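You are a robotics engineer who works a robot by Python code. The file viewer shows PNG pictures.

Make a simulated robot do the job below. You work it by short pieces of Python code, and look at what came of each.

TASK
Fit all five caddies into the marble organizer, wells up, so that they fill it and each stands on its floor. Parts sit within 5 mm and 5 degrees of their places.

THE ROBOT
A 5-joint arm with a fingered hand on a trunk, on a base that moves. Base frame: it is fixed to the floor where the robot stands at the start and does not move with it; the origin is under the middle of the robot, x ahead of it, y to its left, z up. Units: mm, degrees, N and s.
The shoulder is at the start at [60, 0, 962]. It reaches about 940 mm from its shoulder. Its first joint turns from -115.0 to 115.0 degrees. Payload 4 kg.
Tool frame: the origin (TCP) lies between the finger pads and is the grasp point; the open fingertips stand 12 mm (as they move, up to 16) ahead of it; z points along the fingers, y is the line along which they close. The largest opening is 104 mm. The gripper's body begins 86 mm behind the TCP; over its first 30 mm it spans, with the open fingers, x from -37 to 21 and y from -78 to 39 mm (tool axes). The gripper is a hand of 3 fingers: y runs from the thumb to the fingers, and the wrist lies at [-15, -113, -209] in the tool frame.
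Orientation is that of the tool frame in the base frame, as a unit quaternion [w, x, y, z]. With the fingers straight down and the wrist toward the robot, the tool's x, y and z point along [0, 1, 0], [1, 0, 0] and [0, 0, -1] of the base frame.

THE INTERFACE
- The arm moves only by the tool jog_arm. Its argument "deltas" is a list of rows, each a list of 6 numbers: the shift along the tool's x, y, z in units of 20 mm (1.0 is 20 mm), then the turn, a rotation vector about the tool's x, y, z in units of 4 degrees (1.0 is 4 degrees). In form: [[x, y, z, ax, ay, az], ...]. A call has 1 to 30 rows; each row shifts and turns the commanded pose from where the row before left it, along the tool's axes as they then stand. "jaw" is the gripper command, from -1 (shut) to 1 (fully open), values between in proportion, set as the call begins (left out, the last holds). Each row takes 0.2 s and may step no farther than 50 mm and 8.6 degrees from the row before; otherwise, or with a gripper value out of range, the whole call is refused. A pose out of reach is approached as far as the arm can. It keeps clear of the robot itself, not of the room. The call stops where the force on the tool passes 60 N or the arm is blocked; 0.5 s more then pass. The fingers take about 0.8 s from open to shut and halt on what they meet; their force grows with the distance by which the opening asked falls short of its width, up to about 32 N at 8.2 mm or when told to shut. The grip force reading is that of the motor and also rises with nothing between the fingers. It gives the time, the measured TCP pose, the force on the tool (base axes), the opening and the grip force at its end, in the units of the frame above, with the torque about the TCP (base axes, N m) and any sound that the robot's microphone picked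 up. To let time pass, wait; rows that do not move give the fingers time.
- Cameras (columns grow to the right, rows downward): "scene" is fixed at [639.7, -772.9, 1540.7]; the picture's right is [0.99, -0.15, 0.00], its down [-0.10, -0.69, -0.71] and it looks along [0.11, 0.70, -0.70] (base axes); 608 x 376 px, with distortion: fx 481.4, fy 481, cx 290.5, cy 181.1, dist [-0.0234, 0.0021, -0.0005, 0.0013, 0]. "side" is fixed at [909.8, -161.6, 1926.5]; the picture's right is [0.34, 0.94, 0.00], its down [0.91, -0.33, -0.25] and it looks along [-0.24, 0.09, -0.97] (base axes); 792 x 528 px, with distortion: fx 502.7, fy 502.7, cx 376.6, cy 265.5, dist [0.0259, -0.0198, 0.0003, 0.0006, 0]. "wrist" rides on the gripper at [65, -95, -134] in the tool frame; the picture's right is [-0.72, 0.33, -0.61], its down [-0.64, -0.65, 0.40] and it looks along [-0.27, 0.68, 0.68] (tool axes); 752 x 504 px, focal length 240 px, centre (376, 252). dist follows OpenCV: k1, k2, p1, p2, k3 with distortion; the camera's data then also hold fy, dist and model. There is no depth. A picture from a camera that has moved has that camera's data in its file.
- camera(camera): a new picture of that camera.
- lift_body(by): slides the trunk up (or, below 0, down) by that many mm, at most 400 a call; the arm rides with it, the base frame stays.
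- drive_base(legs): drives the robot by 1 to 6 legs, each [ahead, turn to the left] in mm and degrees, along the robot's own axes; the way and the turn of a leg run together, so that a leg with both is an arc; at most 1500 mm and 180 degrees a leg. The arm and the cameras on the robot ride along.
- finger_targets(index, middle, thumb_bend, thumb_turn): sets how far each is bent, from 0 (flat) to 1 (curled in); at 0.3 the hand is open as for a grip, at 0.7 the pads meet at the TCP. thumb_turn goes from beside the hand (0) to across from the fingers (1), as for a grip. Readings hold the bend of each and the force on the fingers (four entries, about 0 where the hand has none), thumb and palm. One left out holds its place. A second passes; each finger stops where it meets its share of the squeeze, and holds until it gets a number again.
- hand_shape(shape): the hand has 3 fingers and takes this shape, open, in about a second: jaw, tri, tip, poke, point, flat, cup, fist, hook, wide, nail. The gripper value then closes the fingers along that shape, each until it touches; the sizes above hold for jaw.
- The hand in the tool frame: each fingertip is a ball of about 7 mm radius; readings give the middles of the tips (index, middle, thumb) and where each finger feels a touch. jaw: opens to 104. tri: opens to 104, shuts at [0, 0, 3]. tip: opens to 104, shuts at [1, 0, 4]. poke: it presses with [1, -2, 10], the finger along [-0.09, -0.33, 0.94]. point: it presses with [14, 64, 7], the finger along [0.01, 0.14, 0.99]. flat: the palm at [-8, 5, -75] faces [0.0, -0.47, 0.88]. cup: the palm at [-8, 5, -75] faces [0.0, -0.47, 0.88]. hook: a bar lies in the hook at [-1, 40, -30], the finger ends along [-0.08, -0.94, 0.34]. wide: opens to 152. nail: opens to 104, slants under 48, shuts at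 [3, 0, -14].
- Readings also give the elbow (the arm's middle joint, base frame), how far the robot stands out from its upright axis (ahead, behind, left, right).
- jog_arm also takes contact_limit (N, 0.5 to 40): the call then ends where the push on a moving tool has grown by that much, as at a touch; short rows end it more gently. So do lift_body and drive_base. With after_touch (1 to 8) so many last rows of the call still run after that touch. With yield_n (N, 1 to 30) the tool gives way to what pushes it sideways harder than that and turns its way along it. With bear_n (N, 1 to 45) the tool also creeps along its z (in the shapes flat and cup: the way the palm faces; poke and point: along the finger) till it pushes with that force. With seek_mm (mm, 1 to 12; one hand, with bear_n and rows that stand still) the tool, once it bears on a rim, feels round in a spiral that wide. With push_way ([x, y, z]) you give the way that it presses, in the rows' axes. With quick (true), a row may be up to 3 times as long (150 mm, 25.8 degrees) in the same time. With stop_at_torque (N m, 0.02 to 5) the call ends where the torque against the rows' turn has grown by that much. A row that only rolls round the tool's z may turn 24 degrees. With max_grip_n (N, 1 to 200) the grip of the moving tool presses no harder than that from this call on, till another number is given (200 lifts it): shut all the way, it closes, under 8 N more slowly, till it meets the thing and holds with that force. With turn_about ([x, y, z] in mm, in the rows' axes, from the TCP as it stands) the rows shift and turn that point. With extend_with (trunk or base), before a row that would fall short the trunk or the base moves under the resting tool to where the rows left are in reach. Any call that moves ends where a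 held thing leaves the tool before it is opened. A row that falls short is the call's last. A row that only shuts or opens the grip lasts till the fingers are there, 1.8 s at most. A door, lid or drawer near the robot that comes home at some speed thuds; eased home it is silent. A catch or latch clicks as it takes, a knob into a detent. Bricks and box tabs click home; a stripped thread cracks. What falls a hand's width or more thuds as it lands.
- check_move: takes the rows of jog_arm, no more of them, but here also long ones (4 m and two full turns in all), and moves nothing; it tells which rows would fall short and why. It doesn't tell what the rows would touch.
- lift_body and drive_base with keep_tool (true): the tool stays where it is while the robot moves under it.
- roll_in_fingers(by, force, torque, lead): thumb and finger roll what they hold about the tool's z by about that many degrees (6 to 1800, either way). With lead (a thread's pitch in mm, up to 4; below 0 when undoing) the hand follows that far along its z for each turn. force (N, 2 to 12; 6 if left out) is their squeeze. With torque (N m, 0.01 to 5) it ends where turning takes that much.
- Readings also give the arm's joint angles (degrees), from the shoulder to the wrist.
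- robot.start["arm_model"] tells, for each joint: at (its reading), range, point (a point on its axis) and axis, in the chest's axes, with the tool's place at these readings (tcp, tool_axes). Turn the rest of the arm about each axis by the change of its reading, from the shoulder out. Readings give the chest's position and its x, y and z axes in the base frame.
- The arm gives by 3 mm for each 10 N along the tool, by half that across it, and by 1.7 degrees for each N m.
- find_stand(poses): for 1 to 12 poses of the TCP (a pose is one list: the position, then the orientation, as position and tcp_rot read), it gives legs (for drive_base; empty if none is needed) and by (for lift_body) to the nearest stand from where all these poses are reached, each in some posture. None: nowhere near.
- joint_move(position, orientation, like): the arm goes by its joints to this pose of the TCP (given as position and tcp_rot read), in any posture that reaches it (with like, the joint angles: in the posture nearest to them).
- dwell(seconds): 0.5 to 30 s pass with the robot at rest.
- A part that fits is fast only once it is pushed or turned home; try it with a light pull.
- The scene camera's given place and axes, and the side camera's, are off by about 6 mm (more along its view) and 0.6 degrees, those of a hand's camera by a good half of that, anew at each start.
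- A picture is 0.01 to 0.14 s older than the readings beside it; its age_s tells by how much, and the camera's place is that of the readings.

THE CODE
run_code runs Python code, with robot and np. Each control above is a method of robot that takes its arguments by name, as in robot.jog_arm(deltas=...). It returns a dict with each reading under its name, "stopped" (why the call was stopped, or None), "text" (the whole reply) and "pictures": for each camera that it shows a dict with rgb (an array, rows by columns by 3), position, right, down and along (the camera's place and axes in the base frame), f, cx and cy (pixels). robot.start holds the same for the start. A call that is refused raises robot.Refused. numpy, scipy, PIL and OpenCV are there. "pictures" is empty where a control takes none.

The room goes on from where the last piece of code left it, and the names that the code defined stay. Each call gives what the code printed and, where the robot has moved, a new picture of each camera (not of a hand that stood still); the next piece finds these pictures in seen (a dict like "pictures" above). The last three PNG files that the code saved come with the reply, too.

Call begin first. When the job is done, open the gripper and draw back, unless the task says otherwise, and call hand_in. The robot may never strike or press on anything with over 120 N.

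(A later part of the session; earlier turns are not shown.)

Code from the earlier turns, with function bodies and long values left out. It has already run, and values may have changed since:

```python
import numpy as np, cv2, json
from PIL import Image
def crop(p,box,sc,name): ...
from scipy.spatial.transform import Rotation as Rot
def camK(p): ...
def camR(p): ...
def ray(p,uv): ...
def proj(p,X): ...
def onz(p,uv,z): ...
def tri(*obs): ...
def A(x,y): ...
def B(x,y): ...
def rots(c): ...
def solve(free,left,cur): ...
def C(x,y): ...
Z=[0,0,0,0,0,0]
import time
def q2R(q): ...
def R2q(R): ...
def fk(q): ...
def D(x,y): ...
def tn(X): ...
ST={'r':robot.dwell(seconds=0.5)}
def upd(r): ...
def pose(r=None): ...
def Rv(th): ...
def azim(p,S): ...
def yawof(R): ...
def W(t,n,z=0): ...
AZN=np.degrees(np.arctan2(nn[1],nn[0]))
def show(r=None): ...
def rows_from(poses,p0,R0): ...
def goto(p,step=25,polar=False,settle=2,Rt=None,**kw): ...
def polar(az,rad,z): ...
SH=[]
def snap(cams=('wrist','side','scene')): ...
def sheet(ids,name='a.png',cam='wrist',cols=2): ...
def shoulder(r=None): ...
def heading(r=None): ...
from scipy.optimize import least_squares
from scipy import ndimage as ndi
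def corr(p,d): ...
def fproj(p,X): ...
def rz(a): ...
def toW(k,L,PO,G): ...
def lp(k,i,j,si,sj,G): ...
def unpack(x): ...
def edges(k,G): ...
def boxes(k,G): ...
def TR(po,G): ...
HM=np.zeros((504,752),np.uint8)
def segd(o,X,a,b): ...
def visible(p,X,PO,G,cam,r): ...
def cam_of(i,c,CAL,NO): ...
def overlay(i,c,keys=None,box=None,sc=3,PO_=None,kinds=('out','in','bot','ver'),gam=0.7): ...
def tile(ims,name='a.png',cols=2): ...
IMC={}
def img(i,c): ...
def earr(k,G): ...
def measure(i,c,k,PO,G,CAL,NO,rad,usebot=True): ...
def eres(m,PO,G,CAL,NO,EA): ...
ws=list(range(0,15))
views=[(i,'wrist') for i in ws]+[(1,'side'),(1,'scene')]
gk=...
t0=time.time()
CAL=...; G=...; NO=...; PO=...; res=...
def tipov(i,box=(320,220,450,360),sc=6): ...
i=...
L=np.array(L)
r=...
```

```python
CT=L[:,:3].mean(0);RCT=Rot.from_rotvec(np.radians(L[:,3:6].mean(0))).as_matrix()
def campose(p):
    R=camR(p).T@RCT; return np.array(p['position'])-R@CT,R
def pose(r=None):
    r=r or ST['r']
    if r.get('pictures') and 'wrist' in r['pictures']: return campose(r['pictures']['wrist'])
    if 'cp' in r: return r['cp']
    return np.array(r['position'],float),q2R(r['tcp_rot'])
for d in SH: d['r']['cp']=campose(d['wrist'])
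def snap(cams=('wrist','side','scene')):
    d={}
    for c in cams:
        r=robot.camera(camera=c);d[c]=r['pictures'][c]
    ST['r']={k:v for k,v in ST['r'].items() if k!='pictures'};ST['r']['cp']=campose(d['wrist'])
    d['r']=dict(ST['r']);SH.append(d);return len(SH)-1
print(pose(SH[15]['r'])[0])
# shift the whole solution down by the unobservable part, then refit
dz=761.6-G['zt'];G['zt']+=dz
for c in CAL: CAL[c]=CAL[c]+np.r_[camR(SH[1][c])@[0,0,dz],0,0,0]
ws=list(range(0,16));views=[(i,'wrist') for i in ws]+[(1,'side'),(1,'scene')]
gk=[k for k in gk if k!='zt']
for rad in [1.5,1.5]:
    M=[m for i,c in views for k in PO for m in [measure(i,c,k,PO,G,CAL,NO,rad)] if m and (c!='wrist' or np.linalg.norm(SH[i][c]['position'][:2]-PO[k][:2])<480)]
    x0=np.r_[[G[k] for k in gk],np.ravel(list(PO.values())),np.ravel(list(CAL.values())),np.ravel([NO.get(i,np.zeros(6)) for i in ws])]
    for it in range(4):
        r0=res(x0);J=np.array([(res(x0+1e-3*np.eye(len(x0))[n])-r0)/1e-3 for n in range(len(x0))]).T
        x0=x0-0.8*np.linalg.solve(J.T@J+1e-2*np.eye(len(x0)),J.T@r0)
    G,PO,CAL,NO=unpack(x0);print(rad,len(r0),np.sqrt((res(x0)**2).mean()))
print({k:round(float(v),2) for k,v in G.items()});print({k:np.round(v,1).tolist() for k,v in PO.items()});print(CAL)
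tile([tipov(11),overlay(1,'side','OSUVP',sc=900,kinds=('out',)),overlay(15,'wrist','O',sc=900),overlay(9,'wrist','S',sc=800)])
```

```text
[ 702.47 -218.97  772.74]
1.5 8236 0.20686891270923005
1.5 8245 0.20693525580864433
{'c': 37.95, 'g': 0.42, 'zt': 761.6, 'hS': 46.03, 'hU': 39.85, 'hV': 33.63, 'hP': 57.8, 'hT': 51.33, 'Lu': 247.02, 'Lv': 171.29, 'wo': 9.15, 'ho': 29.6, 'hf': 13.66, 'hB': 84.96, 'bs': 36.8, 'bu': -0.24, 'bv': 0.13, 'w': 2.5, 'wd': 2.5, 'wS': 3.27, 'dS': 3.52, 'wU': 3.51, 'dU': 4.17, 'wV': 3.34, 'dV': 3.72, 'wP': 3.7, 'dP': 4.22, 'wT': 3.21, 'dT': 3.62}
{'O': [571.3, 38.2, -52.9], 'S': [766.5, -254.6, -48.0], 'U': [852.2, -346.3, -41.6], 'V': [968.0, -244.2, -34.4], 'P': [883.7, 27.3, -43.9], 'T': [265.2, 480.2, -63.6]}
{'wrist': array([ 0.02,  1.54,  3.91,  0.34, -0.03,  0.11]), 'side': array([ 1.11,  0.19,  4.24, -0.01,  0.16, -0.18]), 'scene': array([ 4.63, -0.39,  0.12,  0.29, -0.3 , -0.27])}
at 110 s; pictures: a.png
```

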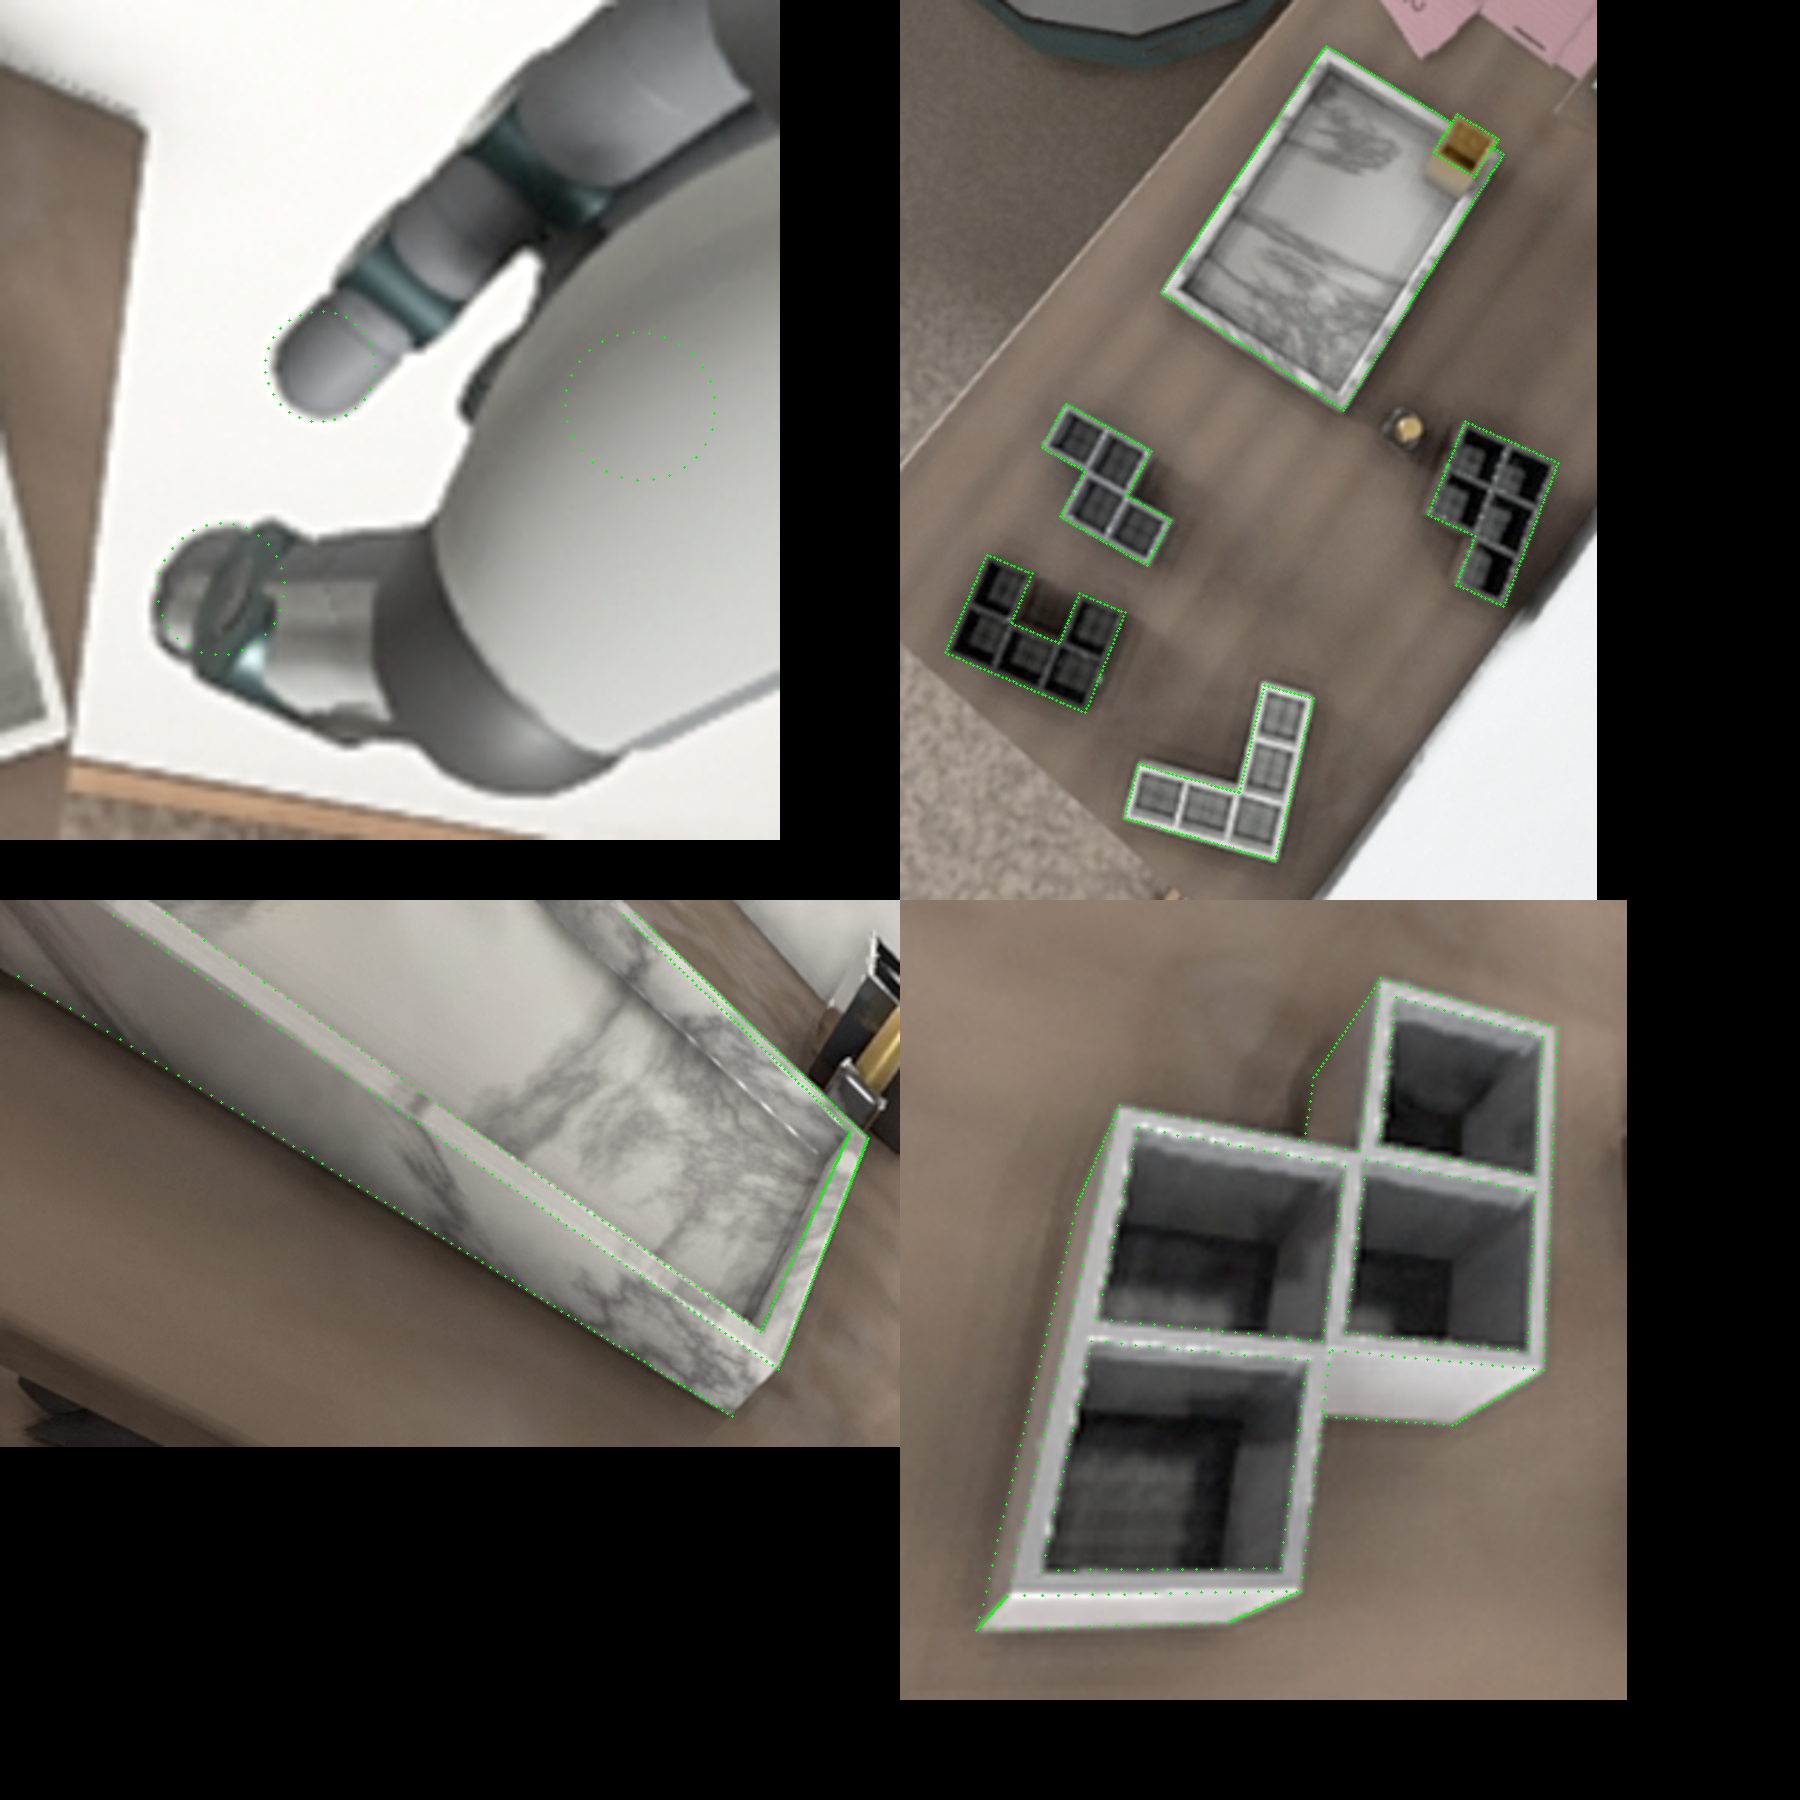

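```python
G['c']=38.0;G['g']=0.45;c=38.0
HM0=np.zeros((504,752),np.uint8)
cv2.fillPoly(HM0,[np.array([(385,310),(398,280),(420,245),(436,203),(455,184),(490,184),(560,200),(625,212),(675,236),(752,220),(752,504),(630,504),(598,435),(530,385),(492,325),(420,358),(392,356),(378,335)])],1)
def sethm(i):
    global HM
    HM=HM0.copy();r=SH[i]['r'];p=cam_of(i,'wrist',CAL,{});tp,R=pose(r);f=np.array(r['fingertips'])
    for n,chain in enumerate([[f[0],f[0]+[3,12,-18],[10,f[0][1]*.5+22,-45],[10,20,-85]],[f[1],f[1]+[0,12,-18],[-10,f[1][1]*.5+22,-45],[-10,20,-85]],[f[2],f[2]+[0,-5,-22],[3,f[2][1]*.5-28,-55]]]):
        if n==1 and r['shape']=='tip': continue
        uv=fproj(p,tp+np.array(chain)@R.T).astype(np.int32);cv2.polylines(HM,[uv],False,1,30 if n<2 else 36)
def fit(k,views,dof=3,rads=(4,2.5,1.5),usebot=True,vb=True,po=None,NOo=None):
    P2=dict(PO);x=np.array(list(po if po is not None else PO[k])+[0]*3,float)[:dof];EA={k:earr(k,G)};NN=NO if NOo is None else NOo
    x00=x.copy();pw=np.array([.02,.02,.02,.1,.1,.1])[:dof]
    for rad in rads:
        P2[k]=list(x);M=[]
        for i,c_ in views:
            if c_=='wrist': sethm(i)
            m=measure(i,c_,k,P2,G,CAL,NN,rad if c_=='wrist' else min(rad,2),usebot)
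            if m: M.append(m)
        if not M: print('no edges for',k);return list(x)
        def f(x):
            P2[k]=list(x);return np.r_[np.concatenate([eres(m,P2,G,CAL,NN,EA) for m in M]),(x-x00)*pw]
        so=least_squares(f,x,loss='cauchy',f_scale=max(.3,rad*.2),x_scale=1.0,diff_step=None);x=so.x
    if vb: print(k,np.round(x,2),'n',[len(m['ei']) for m in M],'med|r| %.2f'%np.median(np.abs(so.fun)))
    return list(x)
def ov(i,c_,keys,sc=800,**kw):
    if c_=='wrist': sethm(i)
    return overlay(i,c_,keys,sc=sc,**kw)
def grip_pose(k,gp,po=None):
    R,t=TR(po or PO[k],G);return R@[gp[0]*c,gp[1]*c,G['h'+k]]+t,((po or PO[k])[2]+gp[2]+180)%360-180
GR={'S':[(0.45,1.5,90)],'U':[(1.45,2.5,90),(1.5,1.5-2.5/38,180)],'V':[(1.55,2.5,90),(2.5,1.55,0),(1.55,2.5,270)],'P':[(1.5,1.0,90),(1.5,0.55,0)],'T':[(1.5,2.5,90),(1.5,1.5,0)]}
def need(p,th):
    e=np.array([np.cos(np.radians(th)),np.sin(np.radians(th))]);ep=np.array([-e[1],e[0]]);h=np.radians(heading());hv=np.array([np.cos(h),np.sin(h)])
    d=((p[:2]-shoulder()[:2])@ep-15.07)/(hv@ep);return d,(p[:2]-shoulder()[:2]-d*hv)@e
def plan(extra={},name='c.png'):
    im=np.full((1000,1900,3),255,np.uint8);px=lambda q:(int(q[0]+450),int(920-q[1]))
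    cv2.rectangle(im,px((-450,446)),px((830,888)),(150,110,80),2);cv2.rectangle(im,px((-200,680)),px((286,888)),(200,200,200),2)
    for k,po in list(PO.items())+list(extra.items()):
        R,t=TR(po,G)
        for a,b,_,kd in edges(k[0],G):
            if kd in('out','in'): cv2.line(im,px(tn(R@a+t)),px(tn(R@b+t)),(0,0,0) if len(k)==1 else (255,0,0),1)
    for q in BOT: cv2.circle(im,px(tn(q)),17,(200,150,0),2)
    cv2.circle(im,px(tn(ST['r']['chest position'])),326,(0,120,120),1);cv2.line(im,px(tn(shoulder())),px(tn(pose()[0])),(0,0,255),2)
    Image.fromarray(im).save(name)
X,e_=tri((cam_of(12,'wrist',CAL,NO),(204,290)),(cam_of(1,'side',CAL,NO),A(706,630)),(cam_of(3,'wrist',CAL,NO),(205,139)));print(X,tn(X),e_);BOT=[X]
for k in GR:
    p,th=grip_pose(k,GR[k][0]);print(k,p,tn(p),th,'alpha',th-AZN,need(p,th))
plan()
```

```text
[874.06 -15.92 828.4 ] [470.93 736.51] [1.9, 0.9, 2.0]
S [ 820.31 -229.23  807.63] [624.58 579.1 ] 41.96666034204259 alpha 10.415318753931913 (np.float64(220.99742937073913), np.float64(559.3780683786296))
U [ 956.49 -311.78  801.45] [766.19 651.95] 48.42084357321909 alpha 16.869501985108414 (np.float64(451.49773134911527), np.float64(656.1128233164281))
V [1070.27 -199.13  795.23] [729.73 807.85] 55.57551178259925 alpha 24.024170194488576 (np.float64(574.9087250093307), np.float64(861.9366260909644))
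P [951.08  15.15 819.4 ] [484.75 818.41] 46.073810217171115 alpha 14.522468629060441 (np.float64(184.4434407097939), np.float64(816.0886081237724))
T [375.62 471.51 812.93] [-205.26  566.82] 26.4412273238525 alpha -5.110114264258172 (np.float64(-756.3958855101208), np.float64(522.2257371348836))
at 110 s; pictures: c.png
```

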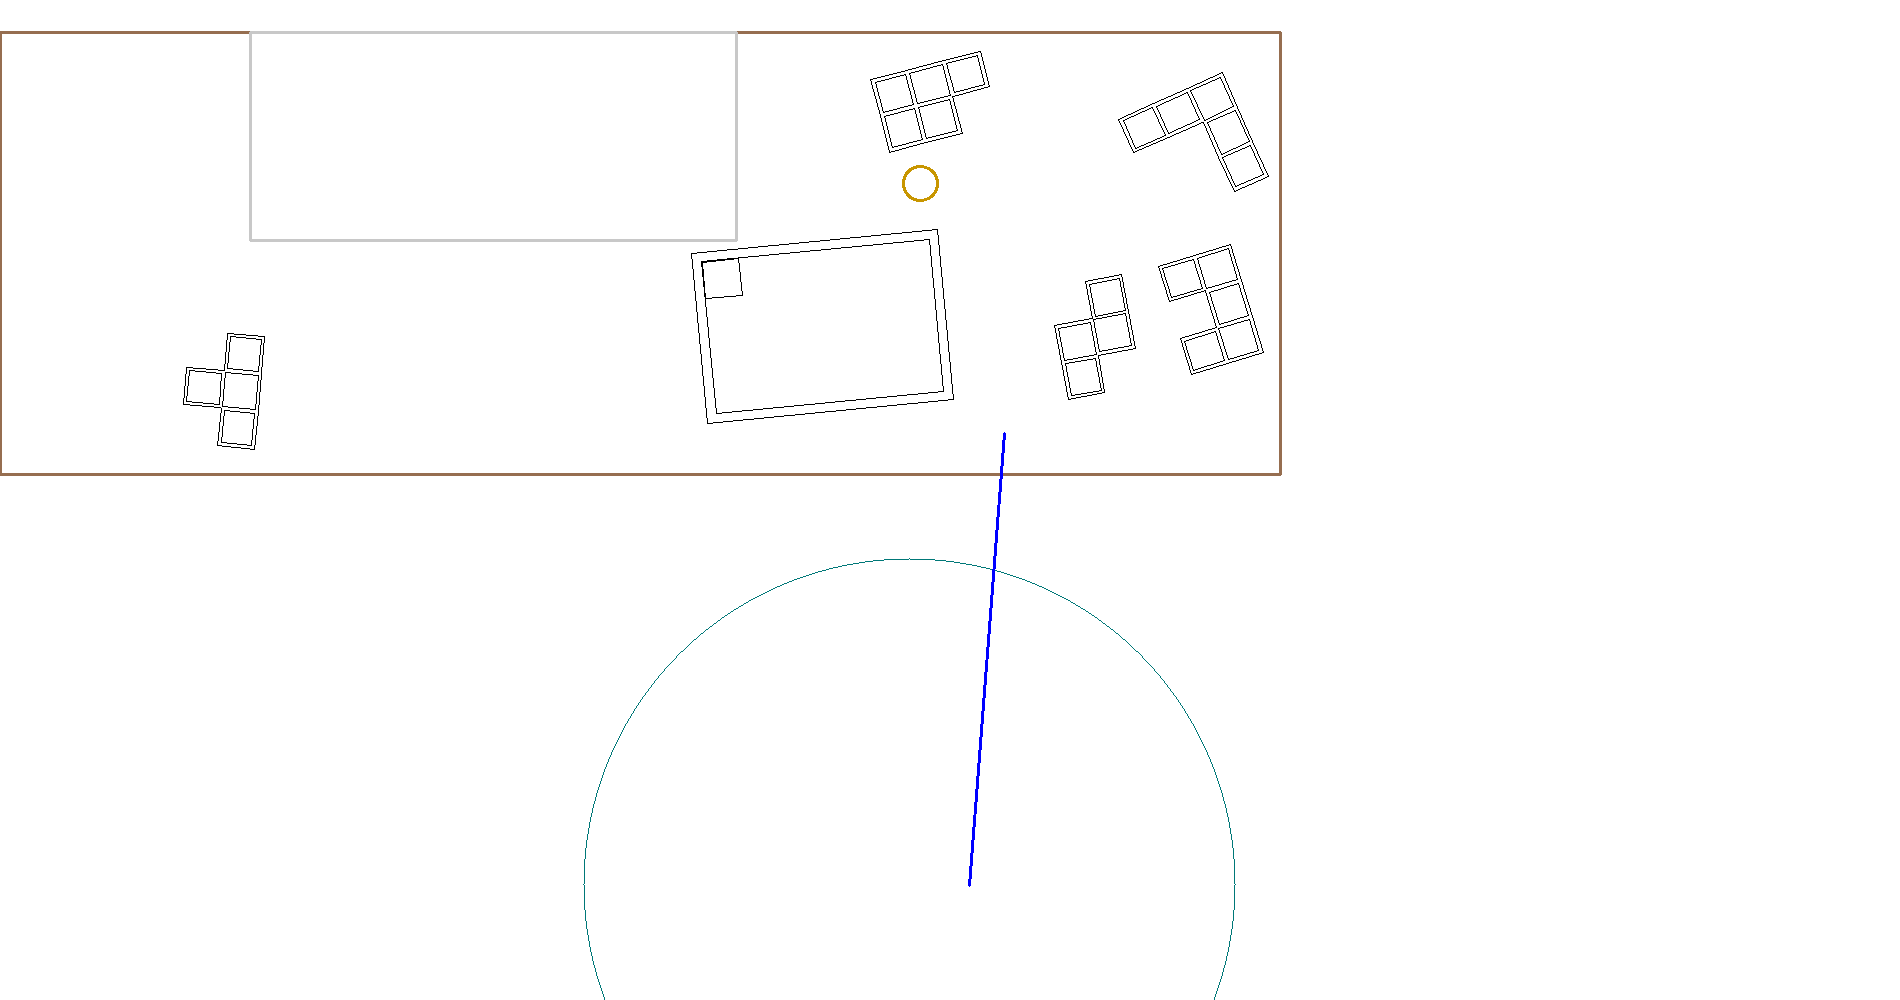

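```python
def drive(legs,**kw):
    r=upd(robot.drive_base(legs=[[float(a),float(b)] for a,b in legs],**kw));return r
def align(p,th,tol=5):
    for _ in range(4):
        d,rho=need(p,th)
        if abs(d)<tol: break
        drive([[d,0]])
    print('align rest',np.round(need(p,th),1))
def fine(p,tol=0.5,n=3,**kw):
    for _ in range(n):
        if np.abs(pose()[0]-p).max()<tol: break
        goto(p,step=10,**kw)
upd(robot.hand_shape(shape='jaw'));upd(robot.jog_arm(deltas=[Z]*4,jaw=0))
goto(W(450,520,900))
p,th=grip_pose('S',(0.45,1.5-1.1/38,90));align(p,th)
goto(p+[0,0,60]);i1=snap();goto(p+[0,0,18],step=15);fine(p+[0,0,18]);show();i=snap()
PO['S']=fit('S',[(i1,'wrist'),(i,'wrist')]);tile([ov(i,'wrist','S'),ov(i,'scene','S')])
```

```text
align rest [ -1.8 558.4]
p [ 818.3 -229.5  826.2] tn [623.76 577.24] yaw 42.35 tilt [-0.1, 0.05] F [-0.42, 0.36, -0.5] w 51.6 0.1 | base tn [680.96  30.37] h -59.4 q [-101.4, 23.0, 0.0, 112.0, 0.0, 7.9, -0.2] cz 961.3
S [ 766.24 -254.76  -47.81] n [114, 71] med|r| 0.18
at 121 s; pictures: scene, wrist, side, a.png
```

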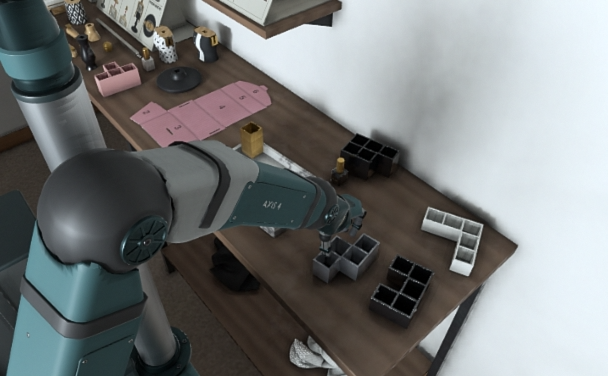

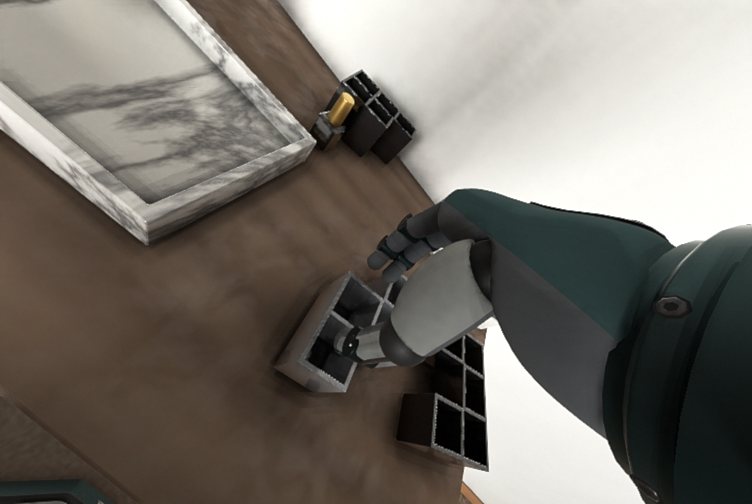

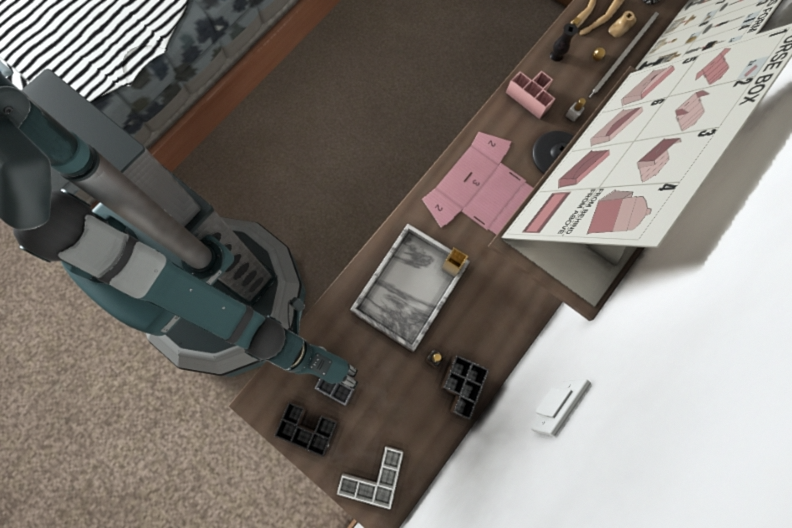

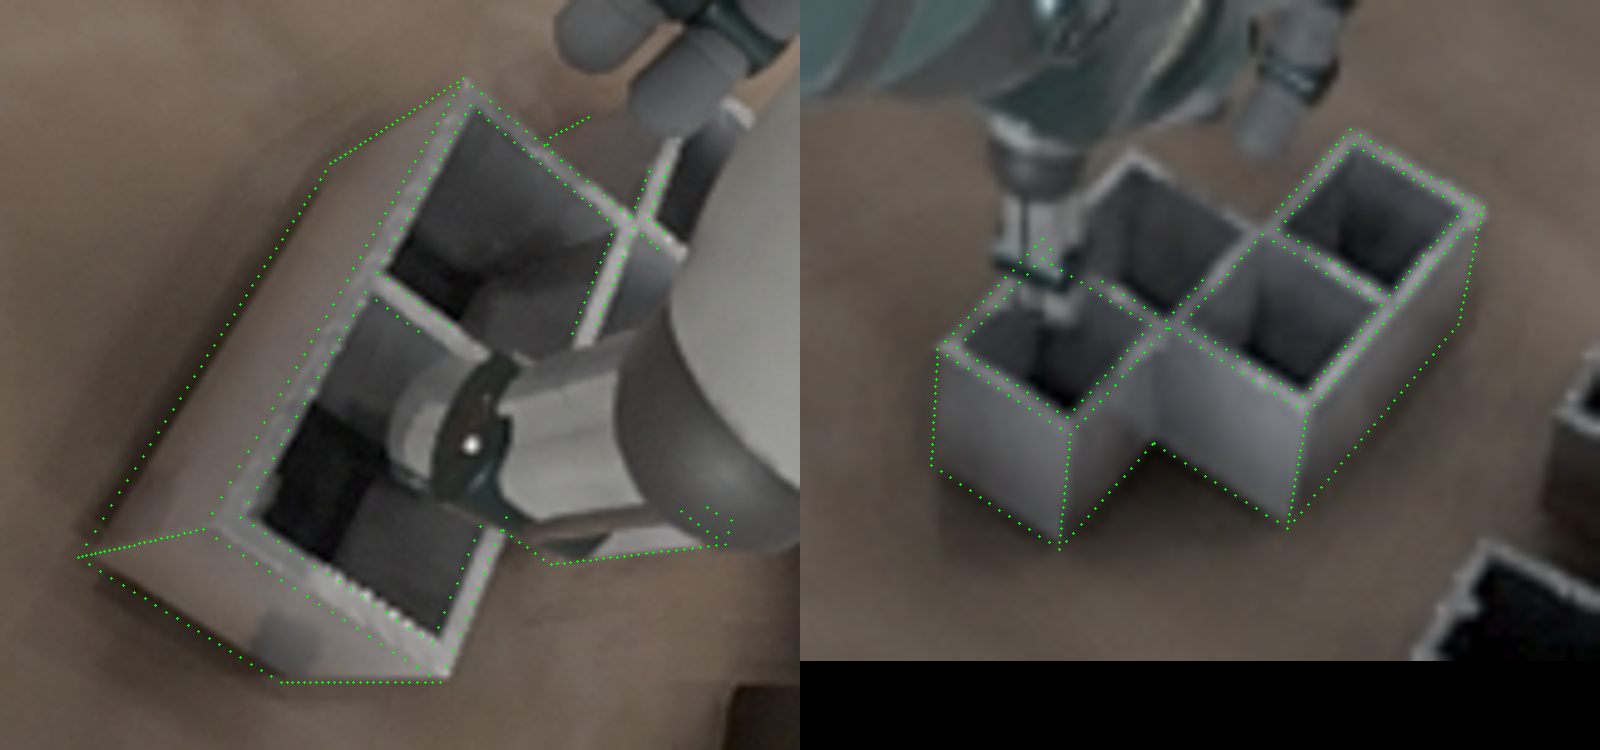

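```python
p,th=grip_pose('S',(0.45,1.5-1.1/38,90))
r=goto(p+[0,0,-10],step=4,contact_limit=3);show();print(r['finger forces'],r.get('touch'))
if not r['stopped']:
    r=upd(robot.jog_arm(deltas=[Z]*6,jaw=-1,max_grip_n=14));show();print(r['fingertips'],r['finger forces'],r.get('touch'))
i=snap();po=fit('S',[(i,'wrist'),(i,'scene')],dof=6);tile([ov(i,'wrist','S',PO_=dict(PO,S=po)),ov(i,'scene','S',PO_=dict(PO,S=po))])
```

```text
p [ 818.4 -229.1  799.8] tn [623.47 577.54] yaw 42.35 tilt [-0.1, 0.05] F [0.04, 0.34, 0.2] w 51.6 0.0 | base tn [680.96  30.37] h -59.4 q [-101.5, 26.0, 0.0, 112.8, 0.0, 4.1, -0.1] cz 961.3
[0.0, 0.0, 0.0, 0.0, 0.0, 0.0] None
p [ 818.4 -229.1  799.6] tn [623.47 577.54] yaw 42.35 tilt [-0.1, 0.05] F [-0.01, 0.06, -0.14] w 33.9 14.0 | base tn [680.96  30.37] h -59.4 q [-101.4, 26.0, 0.0, 112.8, 0.0, 4.1, -0.1] cz 961.3
[[6.1, 22.4, 4.1], [-11.6, 24.3, 4.4], [-1.1, -25.3, 2.6]] [8.7, 4.6, 0.0, 0.0, 13.1, 0.1] [[6.1, 19.3, 3.9], [-12.7, 19.4, 4.2], [0.2, -20.2, 3.6]]
S [ 766.08 -255.62  -47.13   -0.92    0.47    0.51] n [51, 68] med|r| 0.07
at 125 s; pictures: scene, wrist, side, a.png
```

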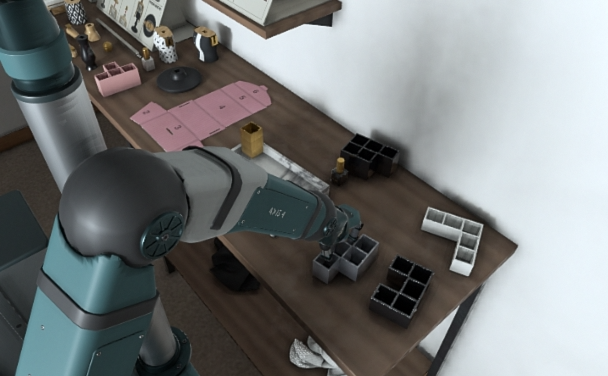

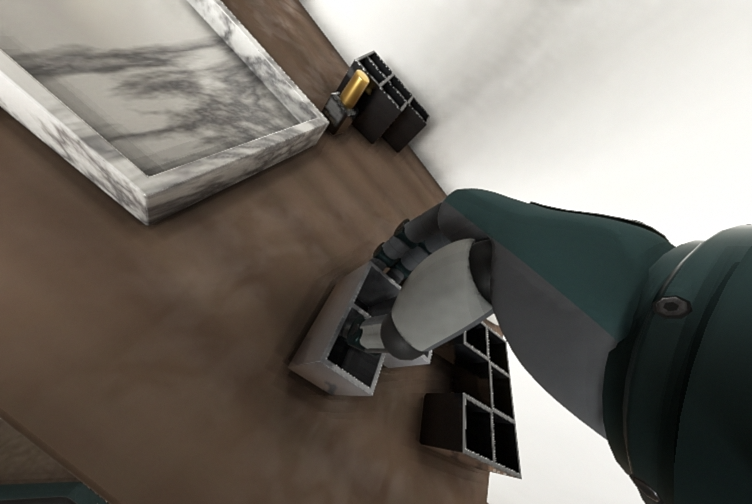

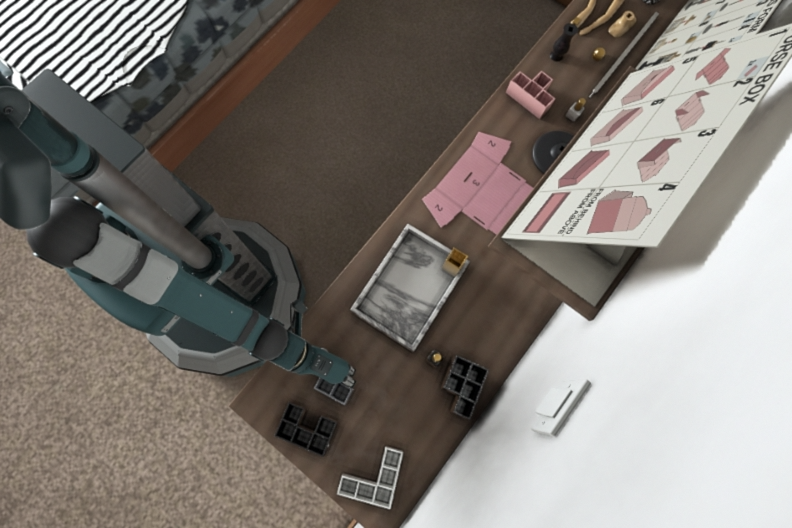

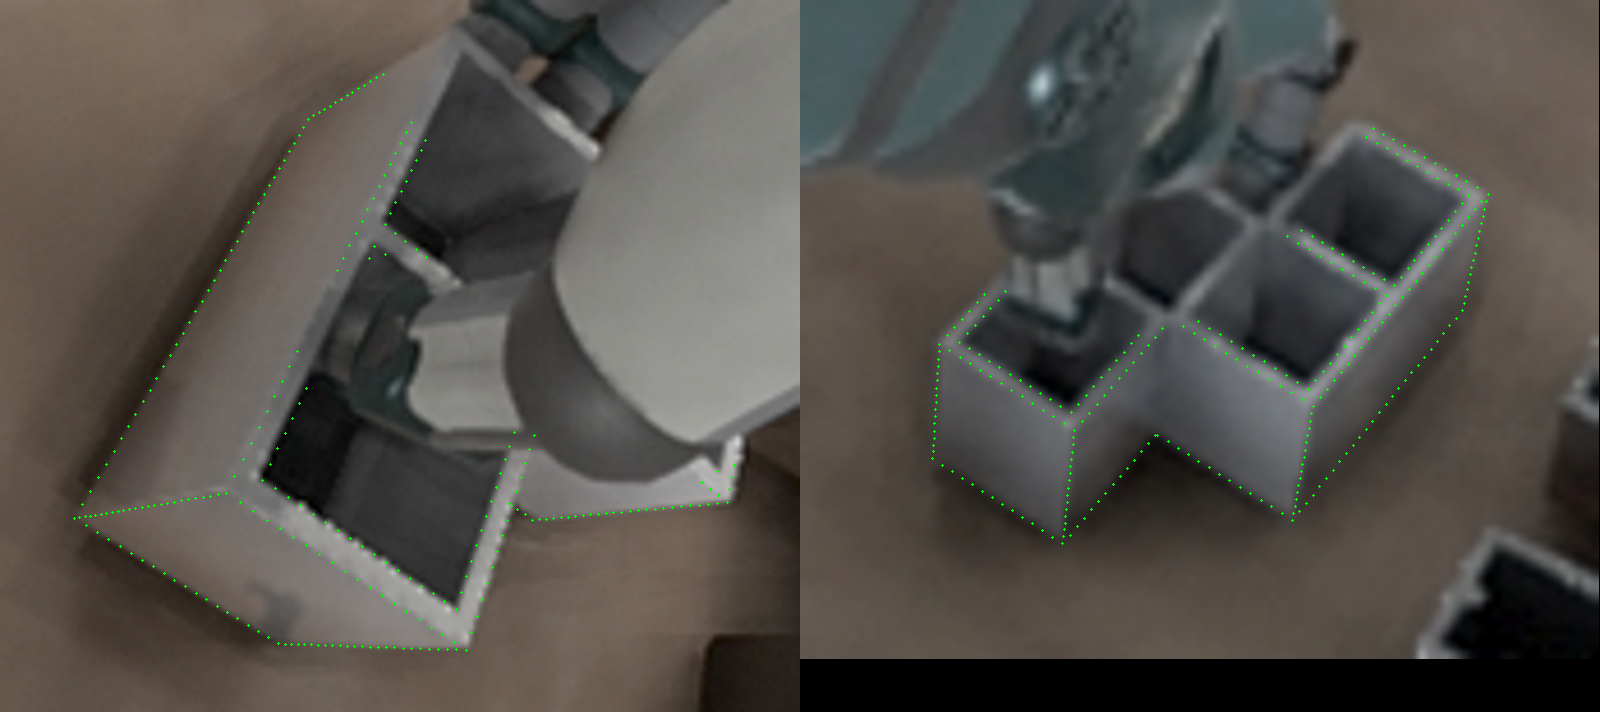

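```python
def po_from(R,t):
    yaw=np.degrees(np.arctan2(R[1,0],R[0,0]))
    for _ in range(3):
        rv=np.degrees(Rot.from_matrix(rz(yaw).T@R).as_rotvec());yaw+=rv[2]
    return [t[0],t[1],yaw,t[2]-G['zt'],rv[0],rv[1]]
HELD={}
def attach(k,po):
    tp,R=pose();Rp,t=TR(po,G);HELD.update(k=k,R=R.T@Rp,t=R.T@(t-tp))
def held():
    tp,R=pose();return po_from(R@HELD['R'],tp+R@HELD['t'])
def remeasure(cams=('wrist','scene','side'),rads=(4,2.5,1.5)):
    i=snap();k=HELD['k'];PO[k]=held();pre=np.array(PO[k]);PO[k]=fit(k,[(i,c_) for c_ in cams],dof=6,rads=rads);attach(k,PO[k]);print('  change vs predicted',np.array(PO[k])-pre);return i
attach('S',PO['S'])
goto(pose()[0]+[0,0,30],step=8);r=upd(robot.dwell(seconds=2));show();print(r['finger forces'],r.get('touch'),r['torque'])
i=remeasure();tile([ov(i,'wrist','S'),ov(i,'scene','S')])
```

```text
p [ 818.3 -230.1  829.7] tn [624.27 576.93] yaw 42.10 tilt [0.01, -0.26] F [0.12, -0.02, -0.82] w 33.8 13.1 | base tn [680.96  30.37] h -59.4 q [-101.5, 22.7, 0.0, 111.7, 0.0, 8.9, 0.1] cz 961.3
[8.5, 4.3, 0.0, 0.0, 13.0, 0.0] [[6.2, 19.0, 4.5], [-11.9, 20.0, 3.6], [0.1, -20.0, 3.0]] [0.03, 0.03, 0.04]
S [ 764.47 -255.97  -47.47   29.59    0.35    1.4 ] n [51, 69, 27] med|r| 0.12
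  change vs predicted [-0.72 -0.19  0.67 -0.24  0.82  1.22]
at 128 s; pictures: scene, wrist, side, a.png
```

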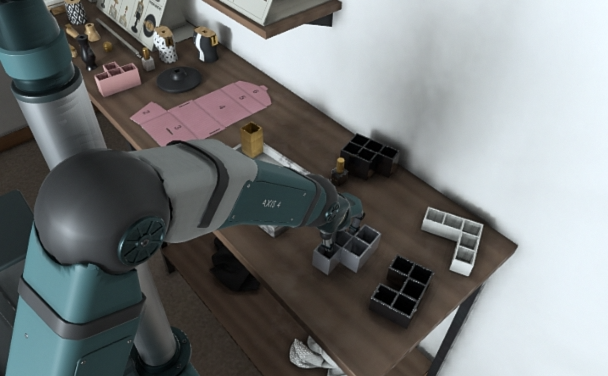

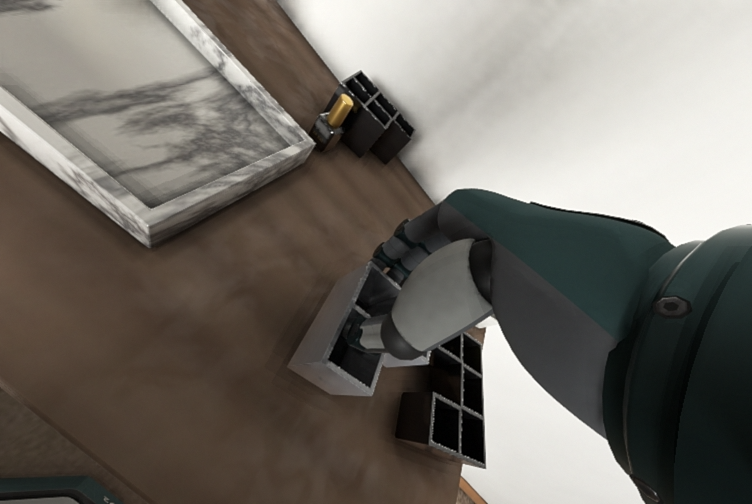

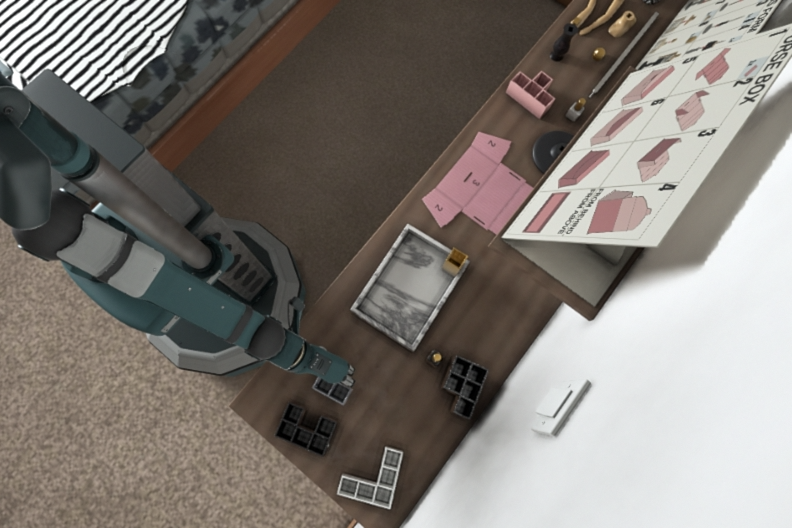

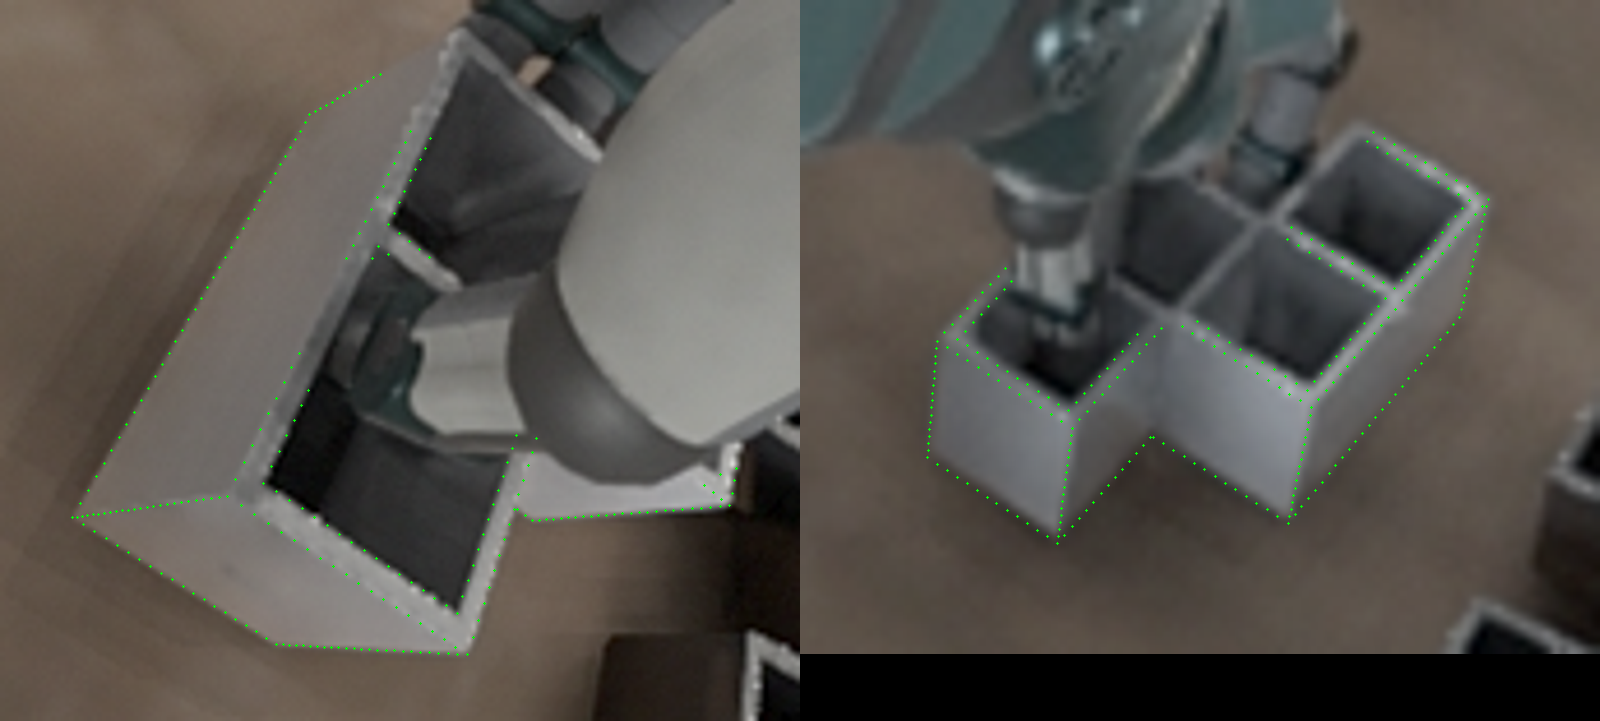

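```python
def lowest():
    k=HELD['k'];R,t=TR(held(),G);return min((R@np.array(e[0])+t)[2] for e in edges(k,G) if e[3]=='bot')
def setdown(zs=None,jaw=0,up=70):
    zs=G['zt'] if zs is None else zs;k=HELD['k']
    goto(pose()[0]+[0,0,zs+6-lowest()],step=10)
    r=goto(pose()[0]+[0,0,-12],step=1.5,contact_limit=2.5);show();print('lowest',lowest()-zs)
    if not r['stopped']: print('NO TOUCH');return None
    PO[k]=held()[:3]
    upd(robot.jog_arm(deltas=[Z]*5,jaw=jaw));show();print(ST['r']['finger forces'])
    goto(pose()[0]+[0,0,25],step=5,contact_limit=4);goto(pose()[0]+[0,0,up-25]);HELD.clear()
    i=snap();PO[k]=fit(k,[(i,'wrist'),(i,'side'),(i,'scene')]);return i
goto(W(588,745,830),step=15);upd(robot.dwell(seconds=10));remeasure()
i=setdown();tile([ov(i,'wrist','S'),ov(i,'scene','S')]);plan()
```

```text
S [ 890.63 -136.69  -46.93   33.06    0.29    1.8 ] n [58, 67, 17] med|r| 0.14
  change vs predicted [-1.13  0.54 -0.02  1.51 -0.71  0.68]
STOPPED: stopped in row 8: the force on the tool changed by as much as was asked; the commanded pose now lies on the row's line, as far along as the tool got
p [ 943.2 -110.6  799.6] tn [587.79 745.9 ] yaw 42.46 tilt [-0.2, -0.16] F [0.2, 0.4, 0.8] w 33.0 13.6 | base tn [680.96  30.37] h -59.4 q [-101.7, 51.2, 0.0, 67.3, 0.0, 24.7, 0.0] cz 961.3
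lowest -1.1212236412940229
p [ 943.1 -110.6  799.4] tn [587.74 745.81] yaw 42.46 tilt [-0.14, -0.31] F [0.07, 0.08, 0.01] w 51.1 0.1 | base tn [680.96  30.37] h -59.4 q [-101.7, 51.2, 0.0, 67.3, 0.0, 24.7, 0.0] cz 961.3
[0.1, 0.1, 0.0, 0.0, 0.0, 0.0]
S [ 890.99 -140.01  -46.92] n [116, 12, 106] med|r| 0.11
at 150 s; pictures: scene, wrist, side, a.png, c.png
```

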